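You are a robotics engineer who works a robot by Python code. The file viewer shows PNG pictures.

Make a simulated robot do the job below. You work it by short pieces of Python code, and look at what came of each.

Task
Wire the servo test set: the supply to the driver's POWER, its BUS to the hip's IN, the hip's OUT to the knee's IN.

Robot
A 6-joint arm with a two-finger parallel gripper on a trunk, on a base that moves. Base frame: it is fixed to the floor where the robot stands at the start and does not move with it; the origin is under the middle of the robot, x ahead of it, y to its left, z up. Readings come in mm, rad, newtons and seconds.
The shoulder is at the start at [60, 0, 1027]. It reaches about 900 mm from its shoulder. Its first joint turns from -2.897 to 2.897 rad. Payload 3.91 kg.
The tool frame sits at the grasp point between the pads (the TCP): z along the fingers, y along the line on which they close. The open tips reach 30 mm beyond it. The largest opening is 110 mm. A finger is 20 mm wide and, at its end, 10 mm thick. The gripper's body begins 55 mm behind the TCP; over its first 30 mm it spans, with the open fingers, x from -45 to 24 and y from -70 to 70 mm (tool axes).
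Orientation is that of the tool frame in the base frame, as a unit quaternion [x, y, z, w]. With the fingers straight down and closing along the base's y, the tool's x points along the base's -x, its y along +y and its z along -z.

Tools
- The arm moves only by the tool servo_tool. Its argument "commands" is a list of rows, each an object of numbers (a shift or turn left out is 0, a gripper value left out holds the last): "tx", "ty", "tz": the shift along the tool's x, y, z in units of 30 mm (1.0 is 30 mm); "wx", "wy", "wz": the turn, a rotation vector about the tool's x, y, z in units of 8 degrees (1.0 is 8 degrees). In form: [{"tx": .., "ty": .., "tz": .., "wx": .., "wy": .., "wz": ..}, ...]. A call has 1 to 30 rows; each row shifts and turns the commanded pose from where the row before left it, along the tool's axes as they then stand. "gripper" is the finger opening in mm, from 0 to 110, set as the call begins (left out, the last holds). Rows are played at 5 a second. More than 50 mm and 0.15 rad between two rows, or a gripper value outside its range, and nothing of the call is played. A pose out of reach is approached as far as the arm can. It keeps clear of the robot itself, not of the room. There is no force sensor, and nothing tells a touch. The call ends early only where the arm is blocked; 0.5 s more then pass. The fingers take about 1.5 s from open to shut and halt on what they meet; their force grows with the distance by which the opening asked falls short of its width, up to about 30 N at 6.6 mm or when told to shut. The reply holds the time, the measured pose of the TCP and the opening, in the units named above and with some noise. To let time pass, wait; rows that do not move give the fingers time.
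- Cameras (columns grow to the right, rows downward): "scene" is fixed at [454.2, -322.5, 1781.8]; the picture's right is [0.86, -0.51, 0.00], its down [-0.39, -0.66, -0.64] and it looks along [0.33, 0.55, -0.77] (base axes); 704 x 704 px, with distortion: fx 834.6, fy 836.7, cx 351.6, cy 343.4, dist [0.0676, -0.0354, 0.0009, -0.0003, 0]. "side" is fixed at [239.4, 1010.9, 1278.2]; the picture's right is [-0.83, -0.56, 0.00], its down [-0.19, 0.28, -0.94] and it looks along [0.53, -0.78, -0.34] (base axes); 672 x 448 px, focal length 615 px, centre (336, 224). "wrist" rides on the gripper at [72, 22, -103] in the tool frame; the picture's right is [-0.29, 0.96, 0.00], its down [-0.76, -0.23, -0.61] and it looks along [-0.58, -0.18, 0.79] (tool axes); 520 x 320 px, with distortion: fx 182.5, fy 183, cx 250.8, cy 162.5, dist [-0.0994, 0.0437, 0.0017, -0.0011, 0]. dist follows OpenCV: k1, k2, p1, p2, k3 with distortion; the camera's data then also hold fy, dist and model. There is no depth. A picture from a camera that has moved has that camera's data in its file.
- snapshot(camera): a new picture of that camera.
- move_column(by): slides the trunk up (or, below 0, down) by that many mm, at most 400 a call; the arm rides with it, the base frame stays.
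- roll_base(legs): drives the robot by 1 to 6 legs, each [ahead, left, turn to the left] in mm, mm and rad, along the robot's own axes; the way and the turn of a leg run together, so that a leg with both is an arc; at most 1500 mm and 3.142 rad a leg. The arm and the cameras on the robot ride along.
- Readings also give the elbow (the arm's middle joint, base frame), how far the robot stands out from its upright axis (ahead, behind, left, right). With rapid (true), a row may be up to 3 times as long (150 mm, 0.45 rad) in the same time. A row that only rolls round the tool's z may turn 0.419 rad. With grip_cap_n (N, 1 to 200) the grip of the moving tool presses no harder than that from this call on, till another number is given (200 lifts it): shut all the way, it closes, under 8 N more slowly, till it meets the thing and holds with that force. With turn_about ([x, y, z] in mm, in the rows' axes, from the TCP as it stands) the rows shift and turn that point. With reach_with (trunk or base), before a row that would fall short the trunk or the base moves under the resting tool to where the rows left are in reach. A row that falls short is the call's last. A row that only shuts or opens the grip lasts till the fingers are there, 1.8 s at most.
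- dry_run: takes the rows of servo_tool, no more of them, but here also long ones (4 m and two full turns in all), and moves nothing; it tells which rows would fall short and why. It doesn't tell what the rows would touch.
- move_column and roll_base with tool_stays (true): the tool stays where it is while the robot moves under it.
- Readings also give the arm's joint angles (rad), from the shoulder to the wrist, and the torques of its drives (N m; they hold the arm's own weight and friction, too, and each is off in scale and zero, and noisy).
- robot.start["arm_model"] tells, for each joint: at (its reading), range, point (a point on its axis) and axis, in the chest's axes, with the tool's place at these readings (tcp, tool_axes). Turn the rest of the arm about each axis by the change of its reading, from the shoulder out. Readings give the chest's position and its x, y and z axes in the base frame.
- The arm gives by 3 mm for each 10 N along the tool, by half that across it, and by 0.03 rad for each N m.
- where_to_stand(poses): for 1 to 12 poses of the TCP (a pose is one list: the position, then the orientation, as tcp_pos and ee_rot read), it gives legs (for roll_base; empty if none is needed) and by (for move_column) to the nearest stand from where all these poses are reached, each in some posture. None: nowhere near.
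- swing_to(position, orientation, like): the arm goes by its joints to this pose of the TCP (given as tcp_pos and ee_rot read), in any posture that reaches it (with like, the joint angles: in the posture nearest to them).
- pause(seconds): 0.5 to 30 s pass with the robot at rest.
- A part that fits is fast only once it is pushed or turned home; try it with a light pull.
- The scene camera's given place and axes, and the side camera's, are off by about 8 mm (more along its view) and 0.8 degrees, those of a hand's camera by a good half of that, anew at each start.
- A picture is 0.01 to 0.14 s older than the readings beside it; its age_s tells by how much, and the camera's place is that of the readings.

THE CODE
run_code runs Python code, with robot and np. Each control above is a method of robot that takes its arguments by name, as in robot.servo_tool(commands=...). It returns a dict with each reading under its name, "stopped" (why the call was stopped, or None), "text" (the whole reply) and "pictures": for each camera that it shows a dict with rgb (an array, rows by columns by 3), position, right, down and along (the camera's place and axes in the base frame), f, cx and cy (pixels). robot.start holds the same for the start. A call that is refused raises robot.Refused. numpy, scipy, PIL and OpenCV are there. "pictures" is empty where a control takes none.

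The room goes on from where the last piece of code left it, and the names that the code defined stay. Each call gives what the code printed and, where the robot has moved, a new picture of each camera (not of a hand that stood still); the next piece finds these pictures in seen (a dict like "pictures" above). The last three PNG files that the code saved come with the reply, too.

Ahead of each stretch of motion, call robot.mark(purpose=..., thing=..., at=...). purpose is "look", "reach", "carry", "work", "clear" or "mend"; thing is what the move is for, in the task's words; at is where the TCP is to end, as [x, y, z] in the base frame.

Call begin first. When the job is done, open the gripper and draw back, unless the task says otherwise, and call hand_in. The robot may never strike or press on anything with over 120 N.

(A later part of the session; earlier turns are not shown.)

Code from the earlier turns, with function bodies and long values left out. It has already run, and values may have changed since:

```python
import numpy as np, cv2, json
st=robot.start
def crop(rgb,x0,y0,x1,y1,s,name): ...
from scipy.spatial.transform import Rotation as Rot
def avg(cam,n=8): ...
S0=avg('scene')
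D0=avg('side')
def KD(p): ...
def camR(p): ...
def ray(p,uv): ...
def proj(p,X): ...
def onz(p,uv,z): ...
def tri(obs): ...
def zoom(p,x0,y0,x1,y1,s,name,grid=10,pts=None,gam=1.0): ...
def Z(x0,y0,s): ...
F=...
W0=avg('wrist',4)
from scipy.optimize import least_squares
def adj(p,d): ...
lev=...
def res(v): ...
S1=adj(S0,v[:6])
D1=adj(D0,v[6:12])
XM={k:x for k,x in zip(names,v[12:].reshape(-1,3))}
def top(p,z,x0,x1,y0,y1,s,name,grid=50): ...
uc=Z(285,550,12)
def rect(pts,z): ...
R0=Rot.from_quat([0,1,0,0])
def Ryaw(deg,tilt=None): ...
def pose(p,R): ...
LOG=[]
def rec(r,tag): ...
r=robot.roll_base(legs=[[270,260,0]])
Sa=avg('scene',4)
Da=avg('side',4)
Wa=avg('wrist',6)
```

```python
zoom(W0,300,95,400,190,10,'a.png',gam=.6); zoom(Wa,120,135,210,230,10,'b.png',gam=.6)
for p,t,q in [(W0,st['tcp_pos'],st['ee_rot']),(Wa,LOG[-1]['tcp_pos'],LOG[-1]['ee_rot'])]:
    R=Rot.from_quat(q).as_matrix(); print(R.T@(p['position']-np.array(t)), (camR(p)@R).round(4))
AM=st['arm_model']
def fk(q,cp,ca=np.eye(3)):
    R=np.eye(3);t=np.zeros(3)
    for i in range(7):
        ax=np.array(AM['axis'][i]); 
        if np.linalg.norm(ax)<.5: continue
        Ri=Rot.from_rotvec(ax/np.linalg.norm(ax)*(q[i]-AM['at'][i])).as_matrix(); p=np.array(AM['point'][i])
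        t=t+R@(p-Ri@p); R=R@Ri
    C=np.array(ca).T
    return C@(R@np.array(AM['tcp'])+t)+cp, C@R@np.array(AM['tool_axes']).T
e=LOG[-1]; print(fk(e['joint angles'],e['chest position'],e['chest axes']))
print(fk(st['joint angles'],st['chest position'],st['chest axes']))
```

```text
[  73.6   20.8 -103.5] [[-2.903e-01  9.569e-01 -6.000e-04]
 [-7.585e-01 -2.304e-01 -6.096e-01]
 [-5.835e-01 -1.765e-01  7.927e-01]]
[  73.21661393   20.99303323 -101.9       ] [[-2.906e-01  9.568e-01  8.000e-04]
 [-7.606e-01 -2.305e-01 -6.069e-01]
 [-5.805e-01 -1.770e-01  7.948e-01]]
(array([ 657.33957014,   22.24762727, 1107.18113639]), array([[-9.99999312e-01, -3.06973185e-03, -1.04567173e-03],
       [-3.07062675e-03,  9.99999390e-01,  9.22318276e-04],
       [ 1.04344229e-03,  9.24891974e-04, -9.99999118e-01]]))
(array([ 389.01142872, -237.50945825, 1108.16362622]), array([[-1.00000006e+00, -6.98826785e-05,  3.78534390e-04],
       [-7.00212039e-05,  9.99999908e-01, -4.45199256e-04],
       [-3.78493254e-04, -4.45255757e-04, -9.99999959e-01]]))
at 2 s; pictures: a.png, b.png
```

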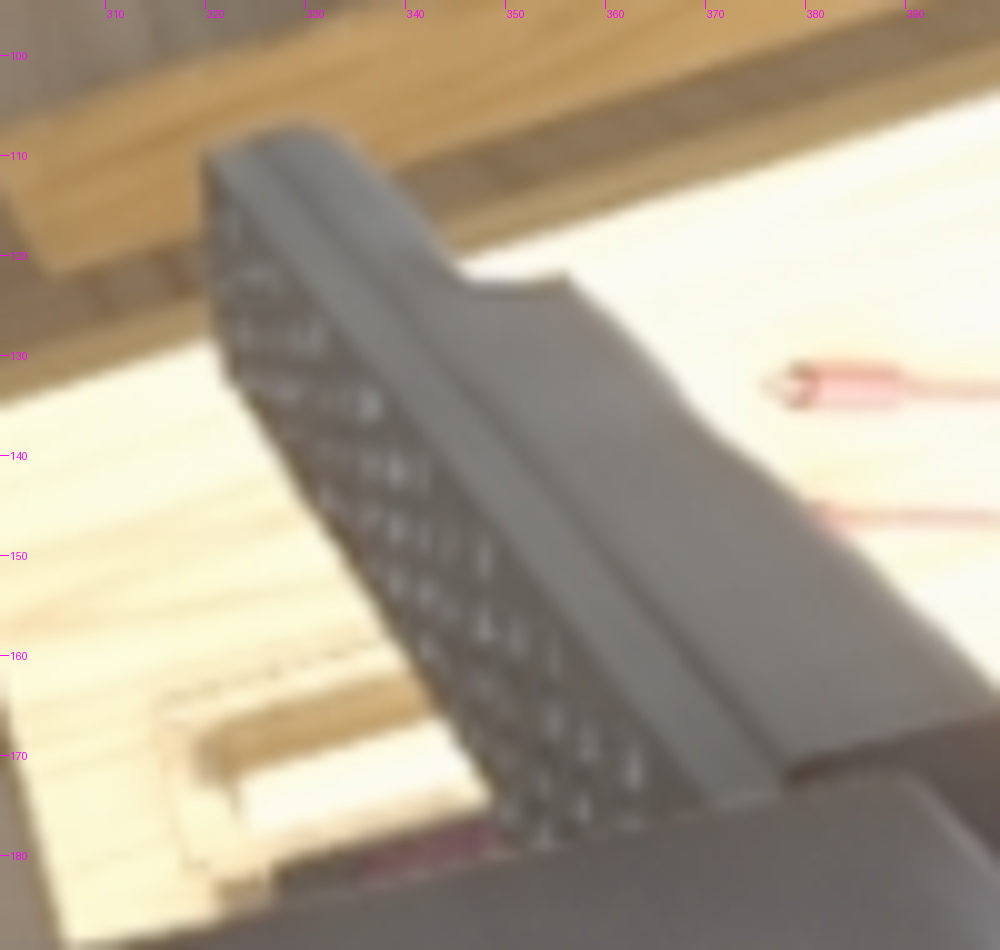

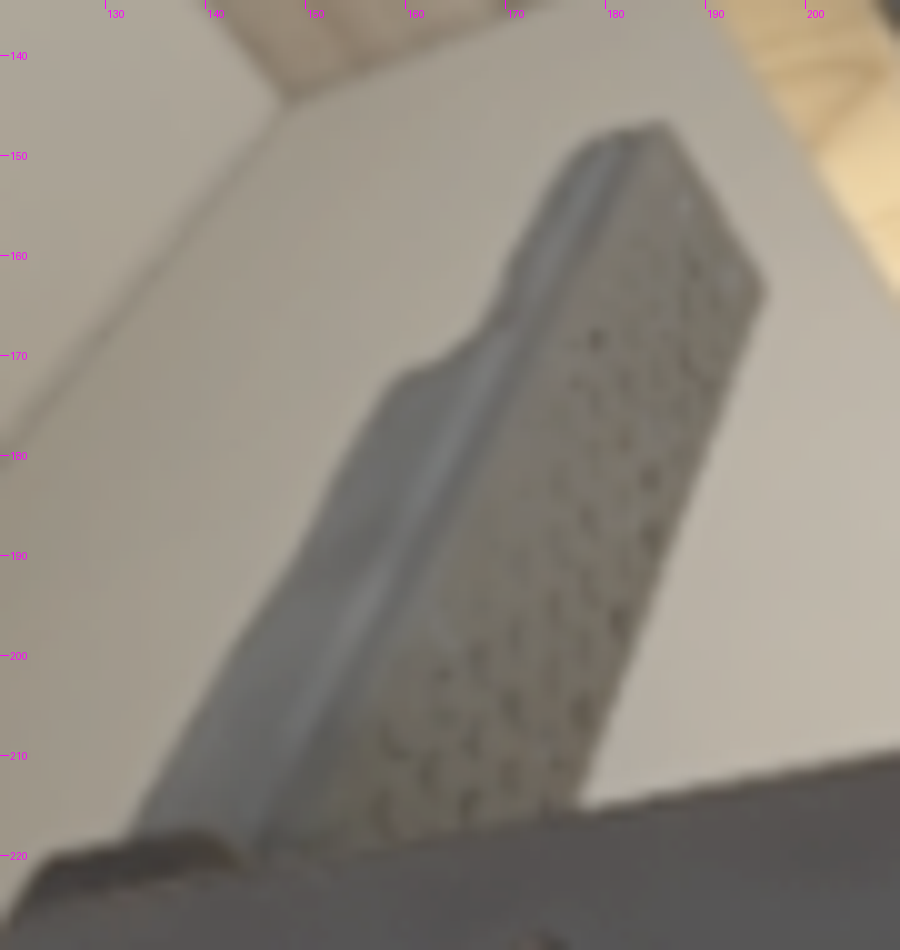

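```python
Rm0=camR(dict(right=[-0.2905,0.9569,0],down=[-0.7595,-0.2305,-0.608],along=[-0.582,-0.1767,0.7937])); tm0=np.array([72,22,-103.])
OBS=[]  # (image, point, uv, sigma)
POSE={'W0':(np.array(st['tcp_pos']),Rot.from_quat(st['ee_rot'])),'Wa':(np.array(LOG[0]['tcp_pos']),Rot.from_quat(LOG[0]['ee_rot']))}
for k,(a,b) in F.items(): OBS+=[('S',k,a,.3),('D',k,b,.3)]
wc=Z(180,0,5)
for k,uv in dict(nut2=wc(875,55),nut1=wc(1249,109),grnH=wc(1123,329),blk2=wc(1406,286),blk1=wc(1468,453),fx2=wc(297,430),fx4=wc(59,525),fx1=wc(347,557),hip_FR=wc(1184,732),hip_hub=wc(1333,741),drv_FR=wc(1501,652),sBUS=wc(1483,584),sHIN=wc(1279,638),sHOUT=wc(1174,667),drv_BR=wc(1444,757),hip_BR=wc(1167,806)).items(): OBS.append(('Wa',k,uv,.35))
# tool points: (image, pose name or None, xyz in tool, uv, sigma)
e1=Z(300,95,10); e2=Z(120,135,10); e3=Z(420,20,9); e4=Z(340,440,10)
TOBS=[('W',None,[10,55,30],e1(200,152),.5),('W',None,[-10,55,30],e1(223,376),.5),('W',None,[10,-55,30],e2(666,119),.5),('W',None,[-10,-55,30],e2(769,290),.5),
('D','W0',[-10,65,29],(639.8,119.2),.7),('D','W0',[10,65,29],(653.0,119.5),.7),('D','W0',[10,-55,30],(663.0,110.2),.7),
('D','Wa',[-10,65,29],e3(136,982),.6),('D','Wa',[10,65,29],e3(243,988),.6),('D','Wa',[-10,-55,30],e3(398,888),.5),('D','Wa',[10,-55,30],e3(490,894),.6),
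('S','Wa',[10,-64,29],e4(300,973),1.),('S','Wa',[-10,-64,29],e4(473,876),1.),('S','Wa',[10,-55,30],e4(240,905),1.2)]
WINT={k:Wa[k] for k in('f','fy','cx','cy','dist')}
def wcam(t,R,he,rgb=None):
    Rm=Rm0@Rot.from_rotvec(he[3:]).as_matrix().T; M=R.as_matrix(); q=dict(WINT); q['position']=t+M@(tm0+he[:3]); q['right'],q['down'],q['along']=Rm@M.T; q['rgb']=rgb; return q
def fproj(p,X):
    Xc=(np.atleast_2d(X)-p['position'])@np.array([p['right'],p['down'],p['along']]).T; x=Xc[:,0]/Xc[:,2];y=Xc[:,1]/Xc[:,2]; r2=x*x+y*y
    k1,k2,p1,p2,k3=p.get('dist',np.zeros(5)); c=1+k1*r2+k2*r2*r2
    return np.c_[p['f']*(x*c+2*p1*x*y+p2*(r2+2*x*x))+p['cx'],p.get('fy',p['f'])*(y*c+p1*(r2+2*y*y)+2*p2*x*y)+p['cy']]
SIGP={}
def BA(verbose=True):
    global S1,D1,HE,XM,PA
    pn=sorted({o[1] for o in OBS}); pi={k:i for i,k in enumerate(pn)}; wn=list(POSE)
    by={}
    for im,k,uv,sg in OBS: by.setdefault(im,[]).append((pi[k],uv[0],uv[1],sg))
    by={k:np.array(x) for k,x in by.items()}
    n0=18+6*len(wn)
    def unpack(v):
        ps={w:(POSE[w][0]+v[18+6*i:21+6*i],Rot.from_rotvec(v[21+6*i:24+6*i])*POSE[w][1]) for i,w in enumerate(wn)}
        C={'S':adj(S0,v[:6]),'D':adj(D0,v[6:12]),'W':wcam(np.zeros(3),Rot.identity(),v[12:18])}
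        for w in wn: C[w]=wcam(*ps[w],v[12:18])
        return C,ps,v[n0:].reshape(-1,3)
    def res(v):
        C,ps,X=unpack(v); r=[]
        for im,a in by.items(): r.append(((fproj(C[im],X[a[:,0].astype(int)])-a[:,1:3])/a[:,3:4]).ravel())
        for im,w,x,uv,sg in TOBS:
            x=np.array(x,float); x=x if w is None else ps[w][0]+ps[w][1].apply(x); r.append((fproj(C[im],x)[0]-uv)/sg)
        r+=[v[:3]/6,v[3:6]/.009,v[6:9]/6,v[9:12]/.009,v[12:15]/3.5,v[15:18]/.006]
        for i,w in enumerate(wn): sp=SIGP.get(w,(.5,.0015)); r+=[v[18+6*i:21+6*i]/sp[0],v[21+6*i:24+6*i]/sp[1]]
        for g in lev:
            z=np.array([X[pi[k],2] for k in g if k in pi]); r.append((z-z.mean())/.15)
        return np.concatenate(r)
    v0=np.r_[np.zeros(n0),np.array([XM[k] for k in pn]).ravel()]
    s=least_squares(res,v0,x_scale='jac',loss='soft_l1',f_scale=2.); v=s.x; C,PA,X=unpack(v)
    S1,D1,HE=C['S'],C['D'],v[12:18]; XM.update({k:X[i] for k,i in pi.items()})
    if verbose:
        sd=np.sqrt(np.diag(np.linalg.inv(s.jac.T@s.jac)))
        print('cost',round(s.cost,1),'n',len(s.fun),'\nS',v[:6].round(4),'\nD',v[6:12].round(4),'\nHE',HE.round(4),sd[12:18].round(4))
        for i,w in enumerate(wn): print(w,v[18+6*i:24+6*i].round(4))
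        for im,k,uv,sg in OBS:
            d=fproj(C[im],XM[k])[0]-uv
            if np.abs(d).max()>2.5*sg: print(' big',im,k,d.round(2))
        for im,w,x,uv,sg in TOBS:
            xx=np.array(x,float); xx=xx if w is None else PA[w][0]+PA[w][1].apply(xx); d=fproj(C[im],xx)[0]-uv
            if np.abs(d).max()>1.5*sg: print(' tool',im,w,x,d.round(2))
        for k in ['s12','sPOW','sBUS','sHIN','sHOUT','sKIN','fx2','pl_FR','w1','nut1']: print(k,XM[k].round(2),sd[n0+3*pi[k]:n0+3*pi[k]+3].round(2))
np.set_printoptions(suppress=True,linewidth=160)
BA()
```

```text
cost 28.6 n 290 
S [-1.5866 -2.7491  2.1738 -0.0142  0.0016 -0.0079] 
D [-0.8135 -0.1635 -4.6647  0.0075 -0.0055 -0.0005] 
HE [ 0.3163 -1.4929  4.2826 -0.0018 -0.0038  0.0011] [0.5298 0.5243 0.512  0.0023 0.003  0.0028]
W0 [ 0.3202  0.0087  0.1975 -0.     -0.     -0.0001]
Wa [-0.3011  0.011  -0.1813  0.0005 -0.0001 -0.0004]
s12 [866.12 615.43 839.25] [1.91 2.24 1.28]
sPOW [871.82 531.77 839.3 ] [1.75 2.04 1.28]
sBUS [876.22 476.04 839.3 ] [1.64 1.91 1.28]
sHIN [881.28 405.12 839.28] [1.54 1.73 1.28]
sHOUT [884.24 361.2  839.25] [1.49 1.63 1.28]
sKIN [892.79 247.94 839.31] [1.4  1.43 1.28]
fx2 [677.41 -10.24 804.14] [0.95 0.83 1.2 ]
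pl_FR [889.74 207.77 805.83] [1.42 1.36 1.39]
w1 [704.83 573.46 807.38] [1.76 1.92 1.23]
nut1 [667.12 347.26 814.22] [1.28 1.33 1.12]
at 2 s; pictures: none, as the robot has not moved
```

```python
from scipy.interpolate import PchipInterpolator, CubicSpline
ZT=801.5
def tcp(e=None):
    e=e or LOG[-1]; return np.array(e['tcp_pos'],float),Rot.from_quat(e['ee_rot'])
CMD=list(tcp())
def ypr(R):
    D=R*R0.inv(); return D.as_euler('ZYX',degrees=True)
def Rp(y,p=0,r=0): return Rot.from_euler('ZYX',[y,p,r],degrees=True)*R0
def plan(wps,vmax=35.,wmax=.125,nmin=2,ease=True):
    # wps: list of (pos, (yaw,pitch,roll)); smooth path from CMD through them
    a0=ypr(CMD[1]); P=[np.r_[CMD[0],a0]]+[np.r_[np.array(p,float),(list(np.atleast_1d(a))+[0,0])[:3]] for p,a in wps]; P=np.array(P)
    P[:,3]=np.degrees(np.unwrap(np.radians(P[:,3]))) if False else P[:,3]
    def cost(d): return np.maximum(np.linalg.norm(d[:,:3],axis=1)/vmax,np.radians(np.linalg.norm(d[:,3:],axis=1))/wmax)
    t=np.r_[0,np.cumsum(cost(np.diff(P,axis=0))+1e-6)]
    f=PchipInterpolator(t,P) if len(P)>2 else (lambda u:P[0]+np.outer(u/t[-1],P[1]-P[0]))
    u=np.linspace(0,t[-1],600); Q=f(u); s=np.r_[0,np.cumsum(cost(np.diff(Q,axis=0)))]
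    ramp=2 if ease else 0
    n=max(nmin,int(np.ceil(s[-1]))+ramp); w=np.minimum(np.minimum(np.arange(1,n+1),np.arange(n,0,-1))/(ramp+1),1); w=np.cumsum(w)/w.sum()
    Q=f(np.interp(w*s[-1],s,u)); return [(q[:3],Rp(*q[3:])) for q in Q]
def rows_of(path,start=None):
    p,R=start or CMD; rows=[]
    for q,S in path:
        d=R.inv().apply(q-p)/30; w=np.degrees((R.inv()*S).as_rotvec())/8
        rows.append(dict(zip(['tx','ty','tz','wx','wy','wz'],[float(x) for x in np.r_[d,w]]))); p,R=q,S
    return rows
def run(path,tag,grip=None,**kw):
    global CMD
    for i in range(0,len(path),30):
        part=path[i:i+30]; a=dict(commands=rows_of(part),**kw)
        if grip is not None: a['gripper']=grip
        r=robot.servo_tool(**a); e=rec(r,tag); CMD=[np.array(part[-1][0]),part[-1][1]]; e['cmd']=tuple(CMD)
        p,R=tcp(); print('   meas-cmd',(p-CMD[0]).round(2),'rot',(R*CMD[1].inv()).as_rotvec().round(4),'ypr',ypr(R).round(2))
        if r['stopped']: print(r['text']); return r
    return r
def dry(path):
    r=robot.dry_run(commands=rows_of(path[:30])); print(len(path),r['text'])
Q=np.array([onz(S1,q,ZT+6) for q in [uc(565,258),uc(682,226),uc(742,462),uc(622,494)]]); cR=Q.mean(0); print(cR)
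yaw=-107.3; d=np.array([np.cos(np.radians(yaw)),np.sin(np.radians(yaw)),0])
g=cR-3*d; pre=np.r_[g[:2],ZT+30+45]
path=plan([(pre,yaw)]); dry(path)
robot.mark(purpose='reach',thing='red power lead, first plug',at=[float(g[0]),float(g[1]),ZT+32])
r=run(path,'preR1',grip=32); print(r['pictures'].keys())
```

```text
[662.21796768  38.47967743 807.5       ]
18 every row is in reach
preR1 {'stopped': None, 'time_s': 6.5, 'tcp_pos': [661.7, 40.5, 875.0], 'ee_rot': [0.806, 0.591, -0.003, -0.001], 'gripper_width': 32.3, 'joint angles': [0.579, 0.614, 0.0, 1.747, -0.007, 0.784, 1.304], 'joint torques': [0.09, -12.89, 0.1, -6.84, -0.06, -0.01, 0.12], 'chest position': [267.7, 259.0, 1026.7]}
   meas-cmd [-1.41 -0.84 -1.5 ] rot [-0.0019  0.006  -0.0035] ypr [-107.5    -0.21   -0.3 ]
dict_keys([])
at 6 s; pictures: scene, wrist, side
```

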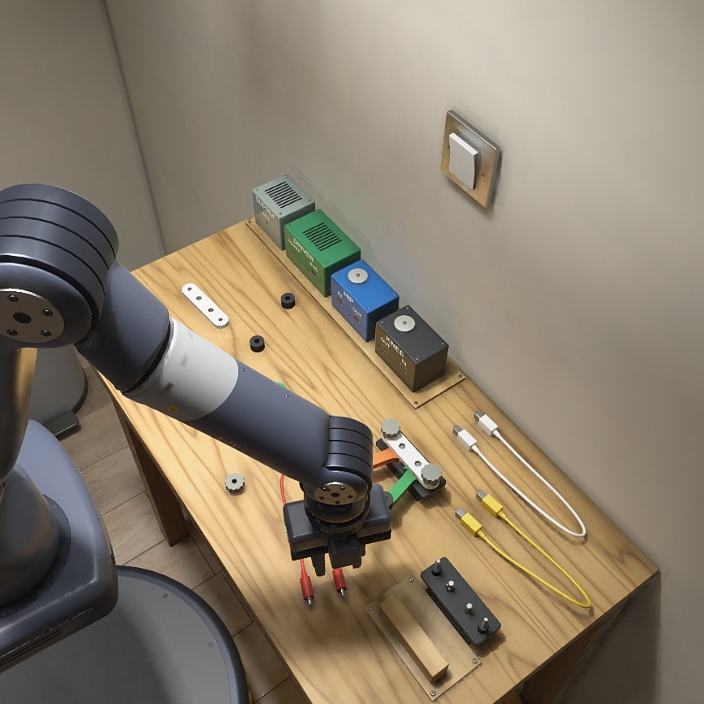

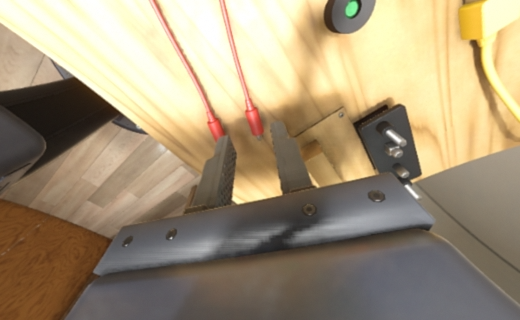

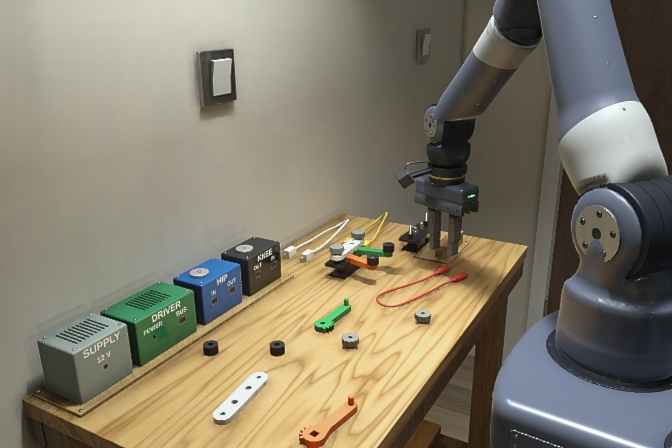

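```python
IM={}
def shot(name,fixed=True):
    w=avg('wrist',6); POSE[name]=tcp(); IM[name]={'W':w}
    if fixed: IM[name]['S']=avg('scene',4); IM[name]['D']=avg('side',4)
    t,R=tcp(); print('cam in tool',R.inv().apply(w['position']-t).round(2),(Rot.from_matrix((camR(w)@R.as_matrix()).T@Rm0)).as_rotvec().round(4))
def WC(name): 
    ps=PA.get(name,POSE[name]); return wcam(*ps,HE,IM[name]['W']['rgb'])
def SC(name): return dict(S1,rgb=IM[name]['S']['rgb'])
def DC(name): return dict(D1,rgb=IM[name]['D']['rgb'])
shot('Wb'); c=WC('Wb')
def tp(name,pts): 
    t,R=PA.get(name,POSE[name]); return t+R.apply(np.array(pts,float))
fing=lambda w:[[x,y*w/2,30] for x in(10,-10) for y in(1,-1)]
pts=np.r_[Q,[XM['fx1'],XM['fx2'],XM['pin1'],XM['pin4']],tp('Wb',fing(32.3))]
zoom(c,195,85,355,185,9,'a.png',pts=fproj(c,pts))
c2=DC('Wb'); zoom(c2,415,205,485,290,11,'b.png',pts=fproj(c2,np.r_[tp('Wb',fing(32.3)),tp('Wb',fing(52.3))]))
c2=SC('Wb'); zoom(c2,295,535,365,610,11,'c.png',pts=fproj(c2,np.r_[tp('Wb',fing(32.3)),tp('Wb',fing(52.3))]))
```

```text
cam in tool [  71.25   21.45 -103.37] [-0.0005 -0.0006 -0.0004]
at 6 s; pictures: a.png, b.png, c.png
```

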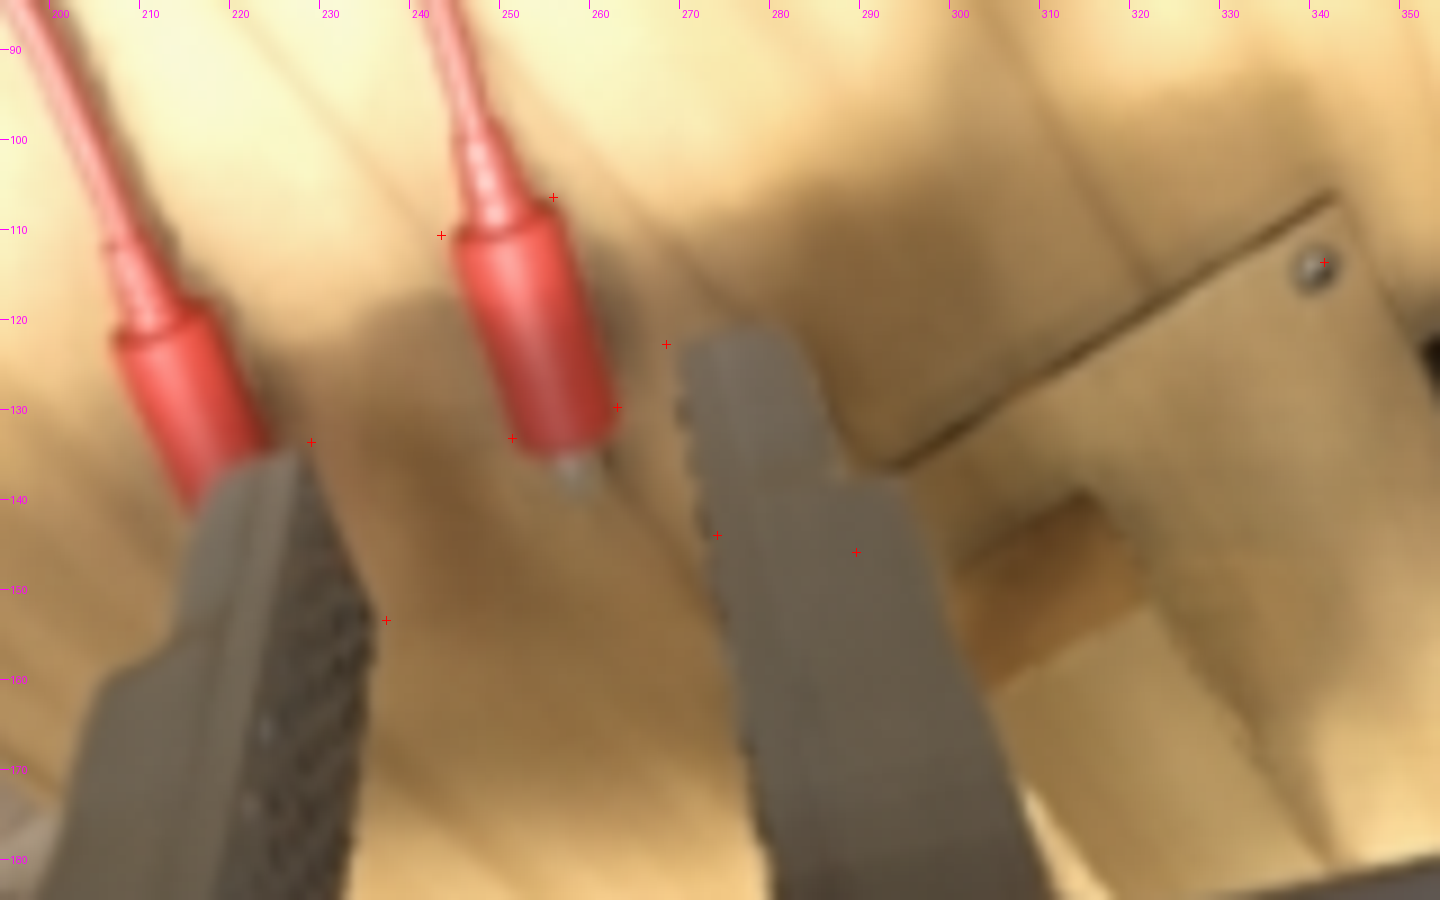

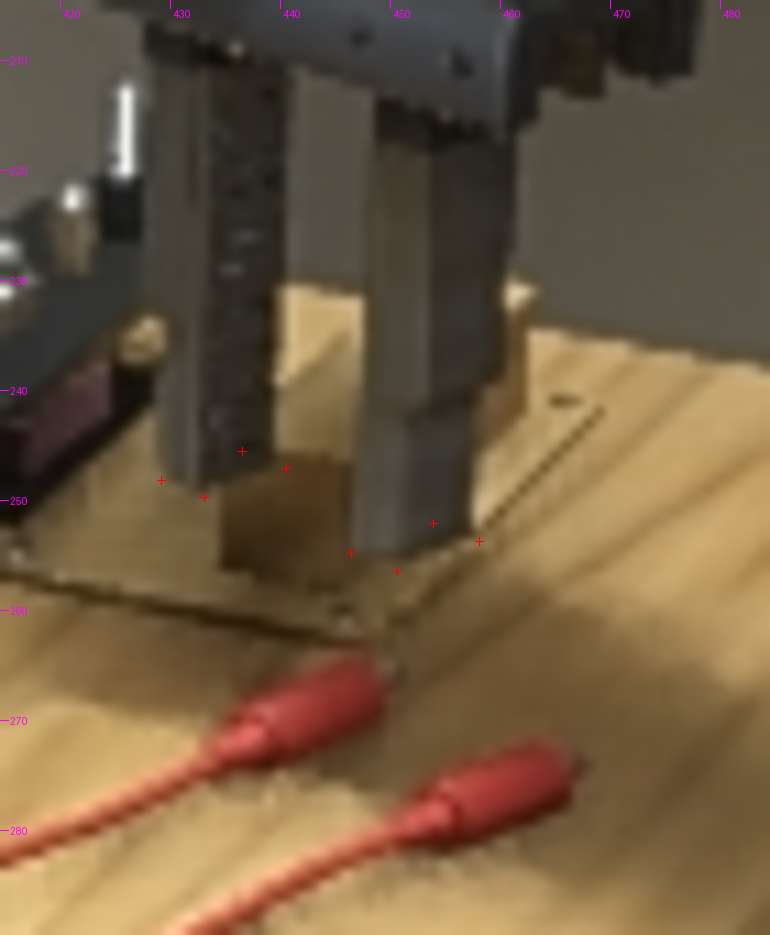

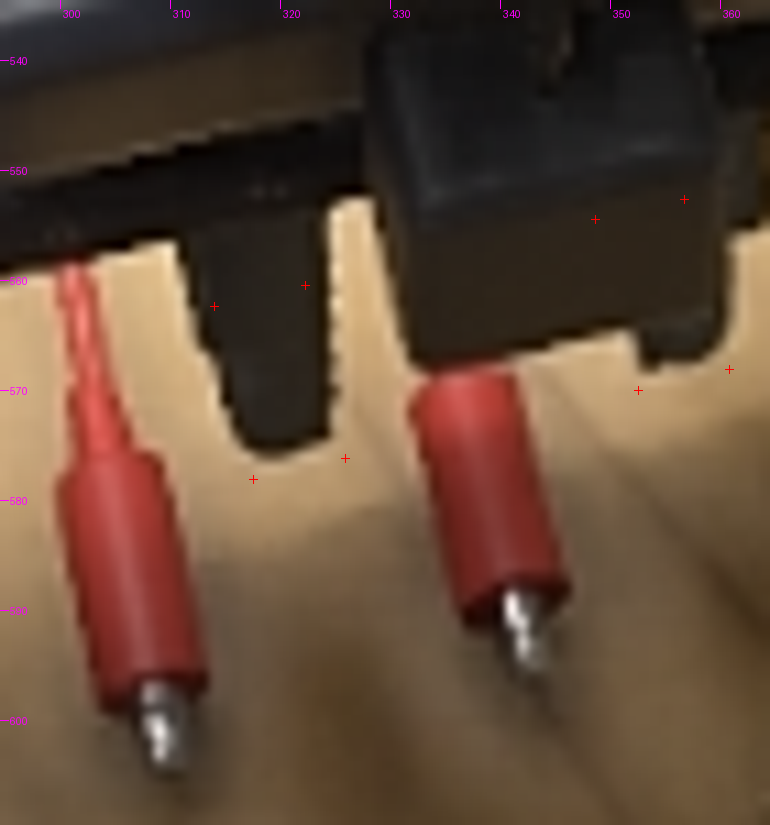

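```python
g1=Z(195,85,9); g2=Z(415,205,11); g3=Z(295,535,11)
# tool points now: (image, pose, (sx, sy, opening, outer), uv, sigma)
TOBS=[('W',None,(1,1,110,0),e1(200,152),.5),('W',None,(-1,1,110,0),e1(223,376),.5),('W',None,(1,-1,110,0),e2(666,119),.5),('W',None,(-1,-1,110,0),e2(769,290),.5),
('D','W0',(-1,1,110,1),(639.8,119.2),.7),('D','W0',(1,1,110,1),(653.0,119.5),.7),('D','W0',(1,-1,110,0),(663.0,110.2),.7),
('D','Wa',(-1,1,110,1),e3(136,982),.7),('D','Wa',(1,1,110,1),e3(243,988),.7),('D','Wa',(-1,-1,110,0),e3(398,888),.5),('D','Wa',(1,-1,110,0),e3(490,894),.6),
('S','Wa',(1,-1,110,1),e4(300,973),1.5),('S','Wa',(-1,-1,110,1),e4(473,876),1.5),('S','Wa',(1,-1,110,0),e4(240,905),1.2),
('W',None,(1,1,32,0),g1(675,345),.5),('W',None,(1,-1,32,0),g1(299,446),.5),('W',None,(-1,-1,32,0),g1(374,608),.6),
('D','Wb',(-1,1,32,0),g2(275,459),.5),('D','Wb',(1,-1,32,0),g2(351,550),.5),
('S','Wb',(-1,-1,32,0),g3(332,439),.5),('S','Wb',(-1,1,32,0),g3(641,372),.5)]
OBS.append(('Wb','fx1',g1(1315,268),.35))
def fpt(s,fp): return np.array([s[0]*(10+fp[0]),s[1]*(s[2]/2+fp[1]+s[3]*(8+fp[3])),30+fp[2]-.7*s[3]])
def BA(verbose=True,show=('s12','sPOW','sBUS','sHIN','sHOUT','sKIN','fx2','pl_FR','w1','nut1')):
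    global S1,D1,HE,XM,PA,FP
    pn=sorted({o[1] for o in OBS}); pi={k:i for i,k in enumerate(pn)}; wn=list(POSE)
    by={}
    for im,k,uv,sg in OBS: by.setdefault(im,[]).append((pi[k],uv[0],uv[1],sg))
    by={k:np.array(x) for k,x in by.items()}
    n0=22+6*len(wn)
    def unpack(v):
        ps={w:(POSE[w][0]+v[22+6*i:25+6*i],Rot.from_rotvec(v[25+6*i:28+6*i])*POSE[w][1]) for i,w in enumerate(wn)}
        C={'S':adj(S0,v[:6]),'D':adj(D0,v[6:12]),'W':wcam(np.zeros(3),Rot.identity(),v[12:18])}
        for w in wn:
            if w in by: C[w]=wcam(*ps[w],v[12:18])
        return C,ps,v[n0:].reshape(-1,3)
    def res(v):
        C,ps,X=unpack(v); r=[]
        for im,a in by.items(): r.append(((fproj(C[im],X[a[:,0].astype(int)])-a[:,1:3])/a[:,3:4]).ravel())
        for im,w,x,uv,sg in TOBS:
            x=fpt(x,v[18:22]); x=x if w is None else ps[w][0]+ps[w][1].apply(x); r.append((fproj(C[im],x)[0]-uv)/sg)
        r+=[v[:3]/6,v[3:6]/.009,v[6:9]/6,v[9:12]/.009,v[12:15]/3.5,v[15:18]/.006,v[18:22]/np.array([.7,1.5,1.,2])]
        for i,w in enumerate(wn): sp=SIGP.get(w,(.6,.0018)); r+=[v[22+6*i:25+6*i]/sp[0],v[25+6*i:28+6*i]/sp[1]]
        for g in lev:
            z=np.array([X[pi[k],2] for k in g if k in pi]); r.append((z-z.mean())/.15)
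        return np.concatenate(r)
    v0=np.r_[np.zeros(n0),np.array([XM[k] for k in pn]).ravel()]
    s=least_squares(res,v0,x_scale='jac',loss='soft_l1',f_scale=2.,ftol=1e-5); v=s.x; C,PA,X=unpack(v)
    S1,D1,HE,FP=C['S'],C['D'],v[12:18],v[18:22]; XM.update({k:X[i] for k,i in pi.items()})
    if verbose:
        sd=np.sqrt(np.diag(np.linalg.inv(s.jac.T@s.jac)))
        print('cost',round(s.cost,1),'n',len(s.fun),'\nS',v[:6].round(4),'\nD',v[6:12].round(4),'\nHE',HE.round(4),sd[12:18].round(4),'\nFP',FP.round(2),sd[18:22].round(2))
        for i,w in enumerate(wn): print(w,v[22+6*i:28+6*i].round(4))
        for im,k,uv,sg in OBS:
            d=fproj(C[im],XM[k])[0]-uv
            if np.abs(d).max()>2.5*sg: print(' big',im,k,d.round(2))
        for im,w,x,uv,sg in TOBS:
            xx=fpt(x,FP); xx=xx if w is None else PA[w][0]+PA[w][1].apply(xx); d=fproj(C[im],xx)[0]-uv
            if np.abs(d).max()>1.5*sg: print(' tool',im,w,x,d.round(2))
        for k in show: print(k,XM[k].round(2),sd[n0+3*pi[k]:n0+3*pi[k]+3].round(2))
BA()
c=WC('Wb')
Q=np.array([onz(S1,q,XM['w1'][2]) for q in [uc(565,258),uc(682,226),uc(742,462),uc(622,494)]]); print(Q.mean(0))
print('rear',tri([(c,g1(505,222)),(S1,uc(623,242))]),'front',tri([(c,g1(567,432)),(S1,uc(682,478))]))
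zoom(c,310,0,520,200,6,'a.png',pts=fproj(c,np.array([XM['pin1'],XM['pin4'],XM['fx1']])))
```

```text
cost 26.8 n 316 
S [-1.4405 -5.1676  4.5639 -0.0145  0.0022 -0.0066] 
D [-3.2074  0.9694 -4.0996  0.0076 -0.0049  0.0009] 
HE [ 1.3459 -0.3086  2.1205  0.0031 -0.0041  0.0015] [0.5805 0.5089 1.0981 0.0024 0.0028 0.0026] 
FP [-0.2   1.23 -0.16  0.81] [0.17 0.22 0.96 0.99]
W0 [ 0.09   -0.0367  0.3335  0.      0.     -0.    ]
Wa [-0.2186 -0.0717 -0.592   0.0003 -0.0003 -0.0002]
Wb [ 0.1723  0.1471  0.2089 -0.     -0.0001 -0.0001]
 tool W None (-1, -1, 32, 0) [0.17 1.1 ]
s12 [865.9  616.29 838.11] [1.69 1.74 1.39]
sPOW [871.73 532.4  838.15] [1.51 1.59 1.39]
sBUS [876.26 476.42 838.14] [1.39 1.49 1.39]
sHIN [881.4  405.39 838.13] [1.26 1.36 1.39]
sHOUT [884.43 361.38 838.11] [1.2  1.29 1.39]
sKIN [893.16 247.73 838.16] [1.06 1.14 1.39]
fx2 [677.41 -11.56 802.96] [0.65 0.65 1.29]
pl_FR [890.14 207.43 804.59] [1.05 1.09 1.45]
w1 [704.14 573.98 806.25] [1.55 1.5  1.34]
nut1 [666.57 347.15 813.21] [1.04 1.02 1.27]
[662.11832268  37.33755209 806.2542591 ]
rear (array([666.06428322,  49.58114902, 806.05114954]), [0.2, 0.2]) front (array([658.08200037,  24.81897801, 807.11822478]), [0.1, 0.1])
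at 6 s; pictures: a.png
```

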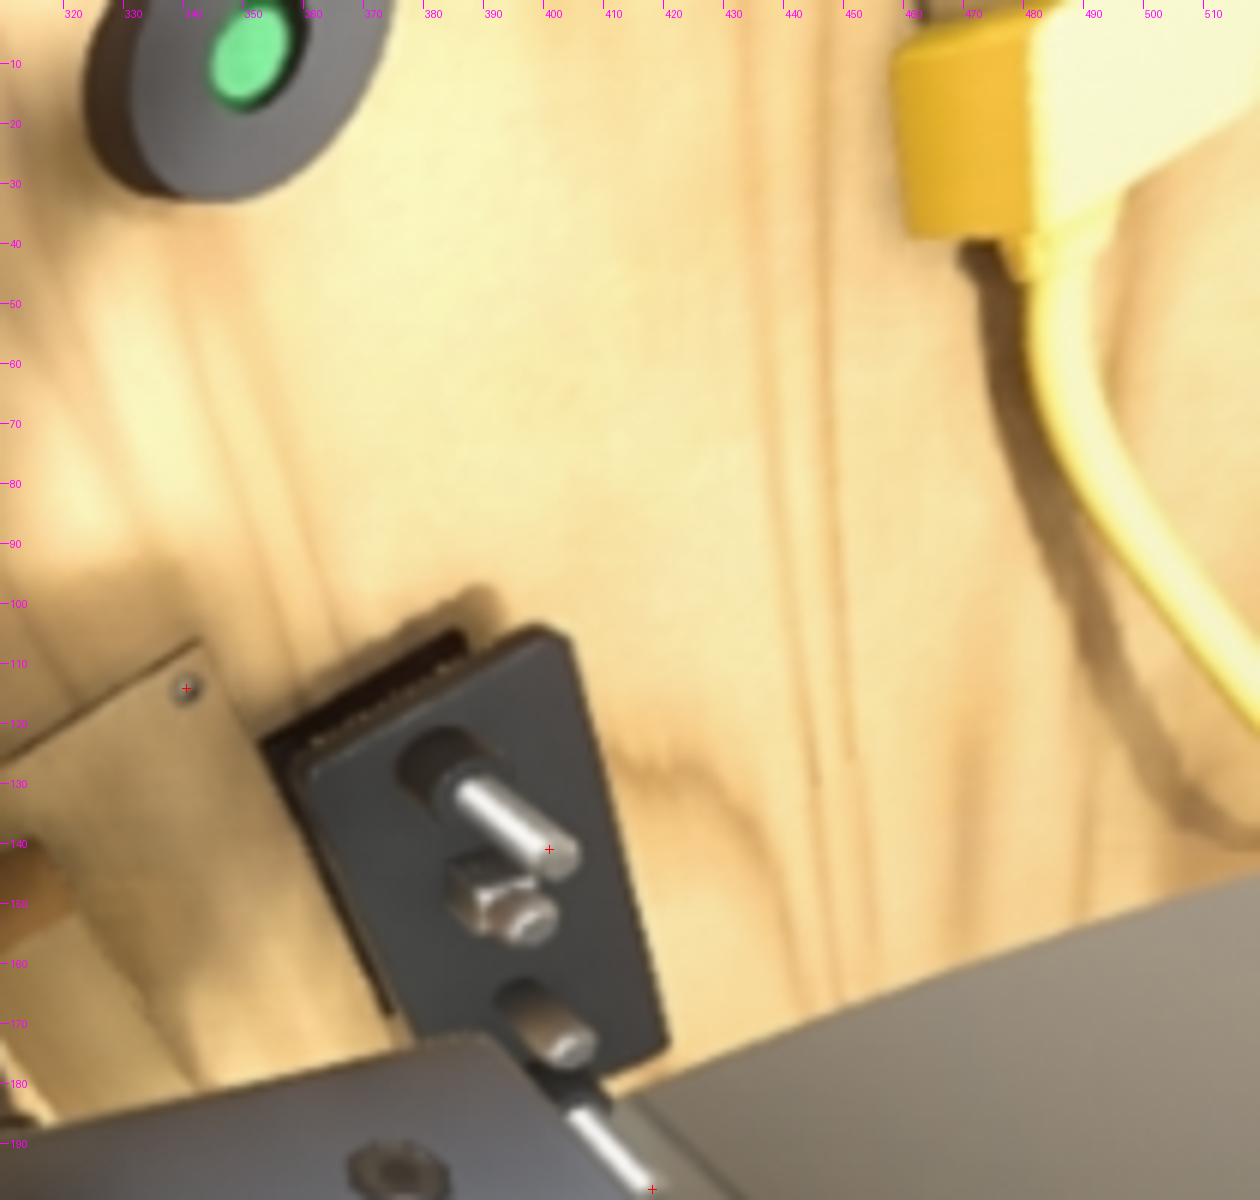

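```python
ZT=800.3
def off(): return tcp()[0]-CMD[0]
def hold(tag,grip,n=1,**kw):
    r=robot.servo_tool(commands=[{'tx':0.0}]*n,gripper=grip,**kw); e=rec(r,tag); e['cmd']=tuple(CMD); print('   meas-cmd',(tcp()[0]-CMD[0]).round(2),'ypr',ypr(tcp()[1]).round(2)); return r
def dirv(a): return np.array([np.cos(np.radians(a)),np.sin(np.radians(a)),0])
yaw=-107.7; g=np.array([662.1,37.3,0])-3*dirv(yaw); g[2]=832.0
o=off()*0.8
run(plan([(g-o,(yaw+.1,.1,.15))],vmax=16),'downR1')
hold('gripR1',0)
shot('Wc'); c=WC('Wc')
zoom(c,205,85,305,175,10,'a.png'); zoom(DC('Wc'),415,225,485,295,11,'b.png'); zoom(SC('Wc'),295,545,375,620,11,'c.png')
```

```text
downR1 {'stopped': None, 'time_s': 8.0, 'tcp_pos': [664.1, 41.8, 833.7], 'ee_rot': [0.806, 0.592, 0.003, 0.0], 'gripper_width': 32.3, 'joint angles': [0.579, 0.717, 0.0, 1.759, 0.007, 0.663, 1.293], 'joint torques': [0.68, -14.32, 0.28, -4.97, -0.04, 0.13, 0.1], 'chest position': [267.8, 259.0, 1026.7]}
   meas-cmd [-0.04  0.97  0.5 ] rot [ 0.0027 -0.0018  0.0034] ypr [-107.41    0.28    0.2 ]
gripR1 {'stopped': None, 'time_s': 8.7, 'tcp_pos': [664.6, 41.7, 833.2], 'ee_rot': [0.806, 0.592, 0.002, 0.0], 'gripper_width': 11.8, 'joint angles': [0.579, 0.719, 0.0, 1.756, 0.007, 0.663, 1.293], 'joint torques': [0.67, -14.01, 0.35, -5.34, -0.12, 0.09, 0.09], 'chest position': [267.8, 258.9, 1026.7]}
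   meas-cmd [0.46 0.87 0.  ] ypr [-107.41    0.18    0.14]
cam in tool [  70.42   19.56 -102.33] [0.0002 0.0004 0.0002]
at 9 s; pictures: scene, wrist, side, a.png, b.png, c.png
```

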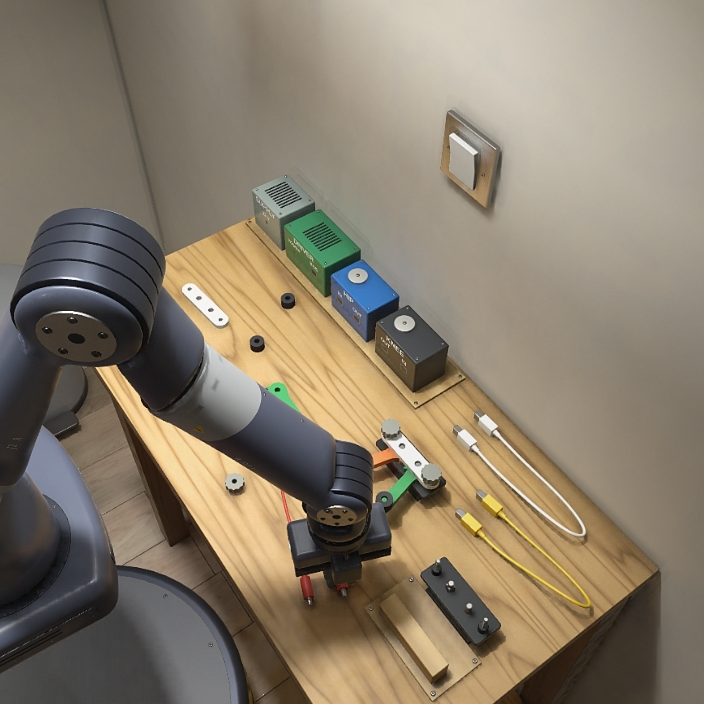

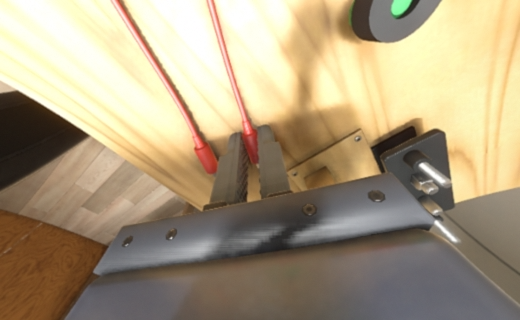

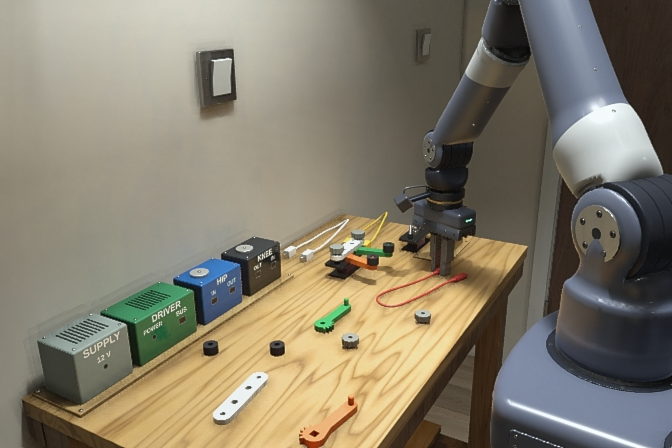

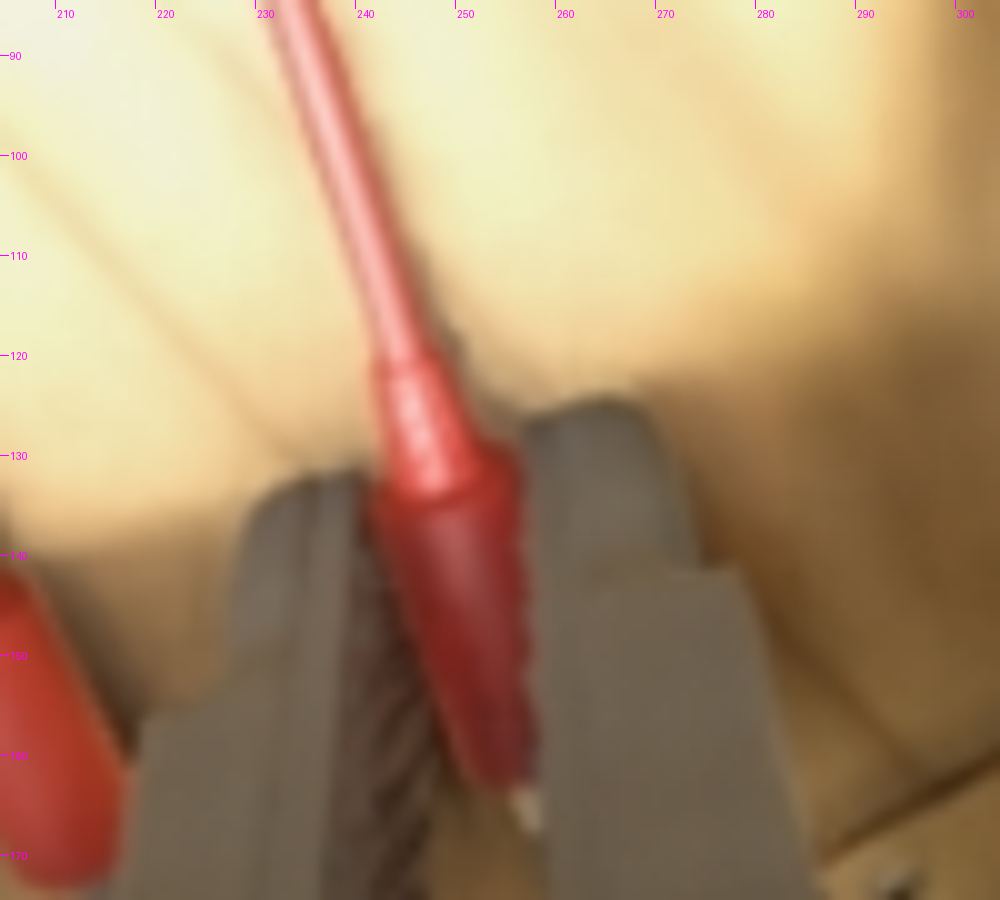

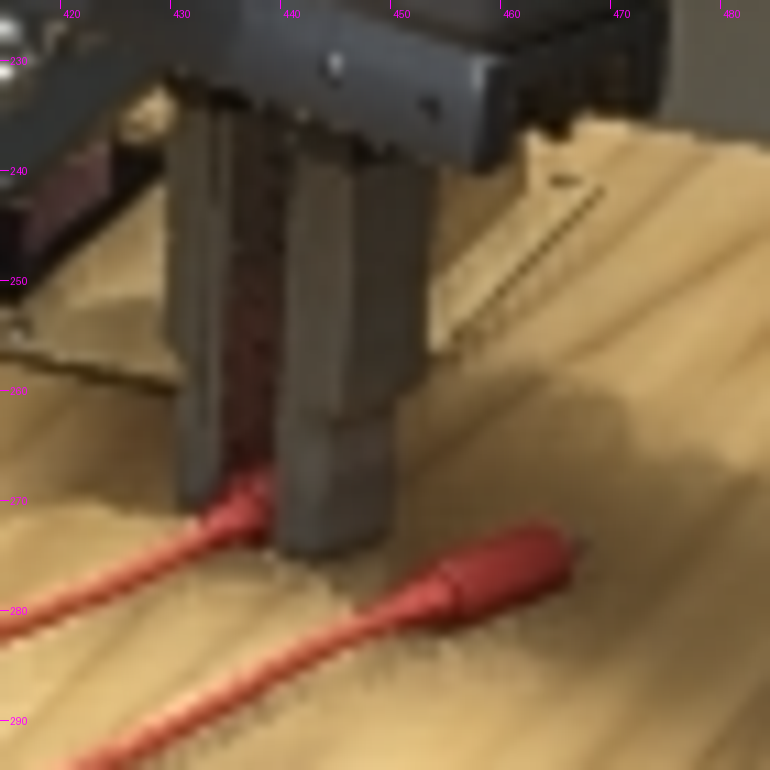

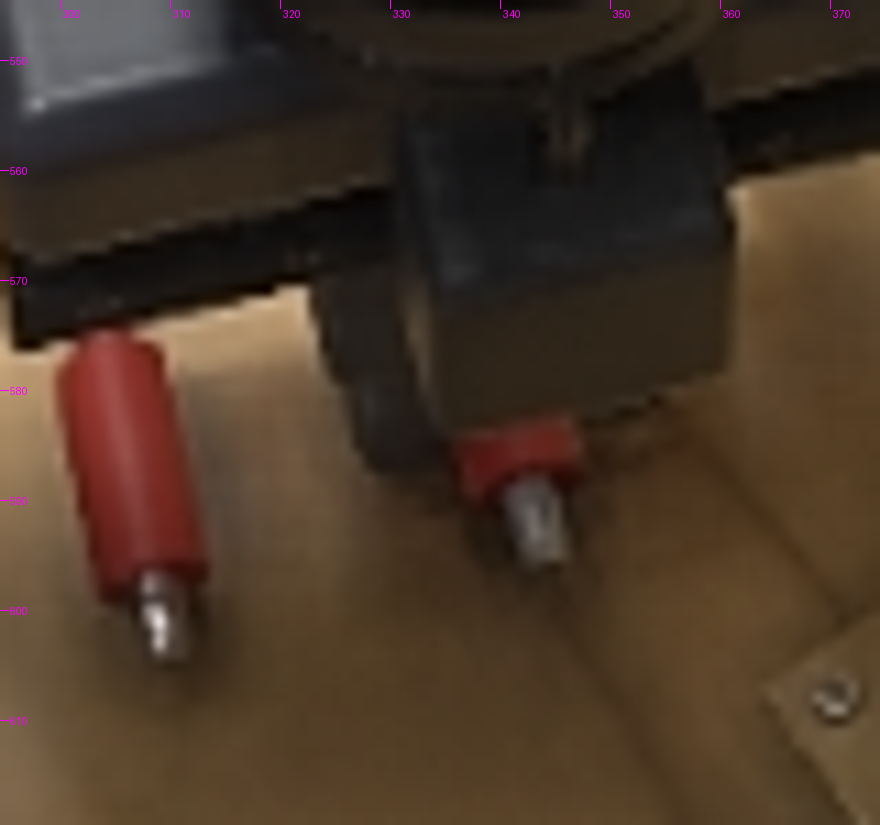

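```python
def clen(pts,z):
    P=np.array([onz(S1,q,z) for q in pts]); cs=CubicSpline(np.r_[0,np.cumsum(np.linalg.norm(np.diff(P,axis=0),axis=1))],P); u=np.linspace(0,cs.x[-1],300); return np.linalg.norm(np.diff(cs(u),axis=0),axis=1).sum()
cz=Z(260,390,4)
print('red',clen([cz(*q) for q in[(180,740),(150,630),(110,510),(86,390),(100,320),(160,292),(215,320),(245,400),(268,560),(308,712)]],804))
print('white',clen([cz(*q) for q in[(852,228),(960,335),(1100,470),(1230,565),(1285,582),(1298,555),(1230,450),(1080,305),(935,170)]],810))
print('yellow',clen([cz(*q) for q in[(872,565),(980,672),(1130,770),(1260,848),(1310,862),(1312,840),(1240,740),(1100,610),(958,492)]],812))
GR1=dict(pose=tcp(),zc=ZT+6.1)
path=plan([([655,62,960],-107.6),([640,66,1120],-100),([636,66,1265],-70)],vmax=32); dry(path)
robot.mark(purpose='carry',thing='red power lead, first plug to the supply',at=[838,613,864])
run(path,'liftR1')
```

```text
red 341.66306208207243
white 370.513174332454
yellow 311.3107895625441
16 every row is in reach
liftR1 {'stopped': None, 'time_s': 12.4, 'tcp_pos': [634.4, 66.7, 1263.8], 'ee_rot': [0.573, 0.82, 0.002, 0.0], 'gripper_width': 11.8, 'joint angles': [0.567, 0.178, 0.0, 1.068, 0.002, 1.897, 0.656], 'joint torques': [1.19, -9.11, 0.36, -9.26, -0.05, -0.02, 0.06], 'chest position': [267.5, 259.2, 1026.7]}
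   meas-cmd [-1.6  0.7 -1.2] rot [ 0.0033 -0.0023  0.0019] ypr [-69.89   0.13   0.19]
at 13 s; pictures: scene, wrist, side
```

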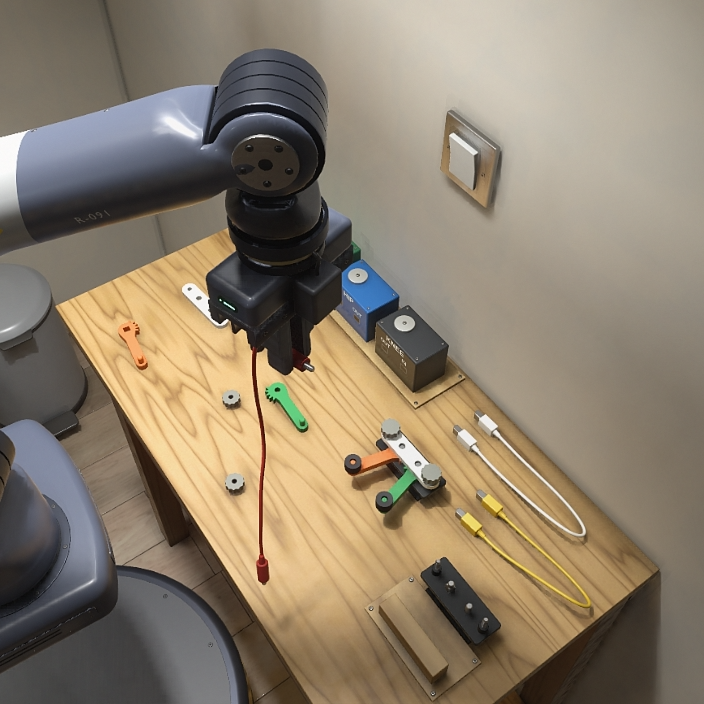

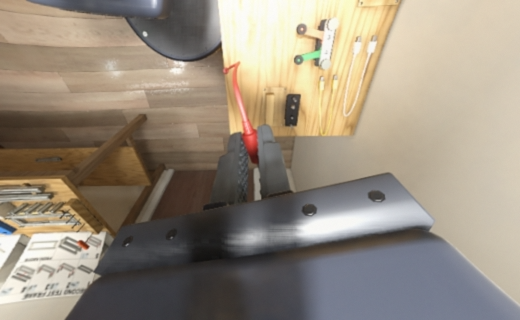

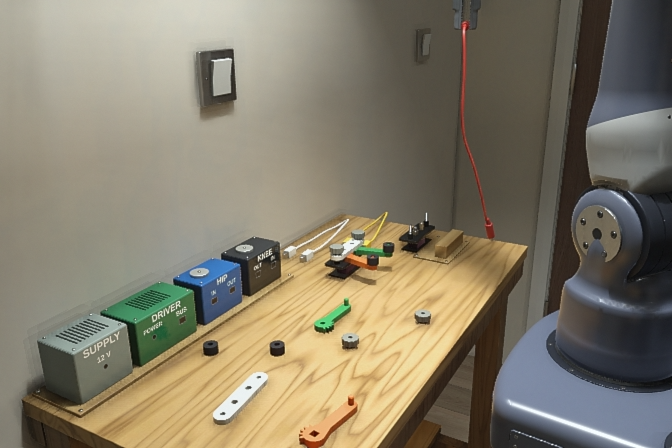

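```python
def redblob(p,box):
    x0,y0,x1,y1=box; a=p['rgb'][y0:y1,x0:x1].astype(float); m=(a[...,0]>1.9*a[...,1])&(a[...,0]>1.9*a[...,2])&(a[...,0]>60)
    m=cv2.morphologyEx(m.astype(np.uint8),cv2.MORPH_OPEN,np.ones((5,5),np.uint8)); ys,xs=np.nonzero(m); return (xs.mean()+x0,ys.mean()+y0) if len(xs) else None
for i in range(5):
    s=robot.snapshot(camera='scene')['pictures']['scene']; d=robot.snapshot(camera='side')['pictures']['side']
    a=redblob(s,(200,480,380,640)); b=redblob(d,(420,190,540,270)); print(a,b,tri([(S1,a),(D1,b)]) if a and b else None)
shot('Wd')
zoom(SC('Wd'),245,325,335,395,12,'a.png',gam=.7); zoom(DC('Wd'),430,0,520,260,4,'b.png',gam=.7); zoom(WC('Wd'),205,85,305,175,10,'c.png')
```

```text
(np.float64(271.4415584415584), np.float64(526.5584415584416)) (np.float64(457.488), np.float64(239.048)) (array([609.61782662,  99.12331308, 897.12181945]), [1.5, 1.5])
(np.float64(272.3840579710145), np.float64(523.1376811594203)) (np.float64(456.4273504273504), np.float64(239.45299145299145)) (array([611.45900414, 101.84890065, 897.32149809]), [0.4, 0.4])
(np.float64(272.3840579710145), np.float64(523.1376811594203)) (np.float64(456.4273504273504), np.float64(239.45299145299145)) (array([611.45900414, 101.84890065, 897.32149809]), [0.4, 0.4])
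(np.float64(272.3840579710145), np.float64(523.1376811594203)) (np.float64(456.4273504273504), np.float64(239.45299145299145)) (array([611.45900414, 101.84890065, 897.32149809]), [0.4, 0.4])
(np.float64(272.3840579710145), np.float64(523.1376811594203)) (np.float64(456.4273504273504), np.float64(239.45299145299145)) (array([611.45900414, 101.84890065, 897.32149809]), [0.4, 0.4])
cam in tool [  70.94   21.01 -103.77] [ 0.0035 -0.001   0.0025]
at 17 s; pictures: a.png, b.png, c.png
```

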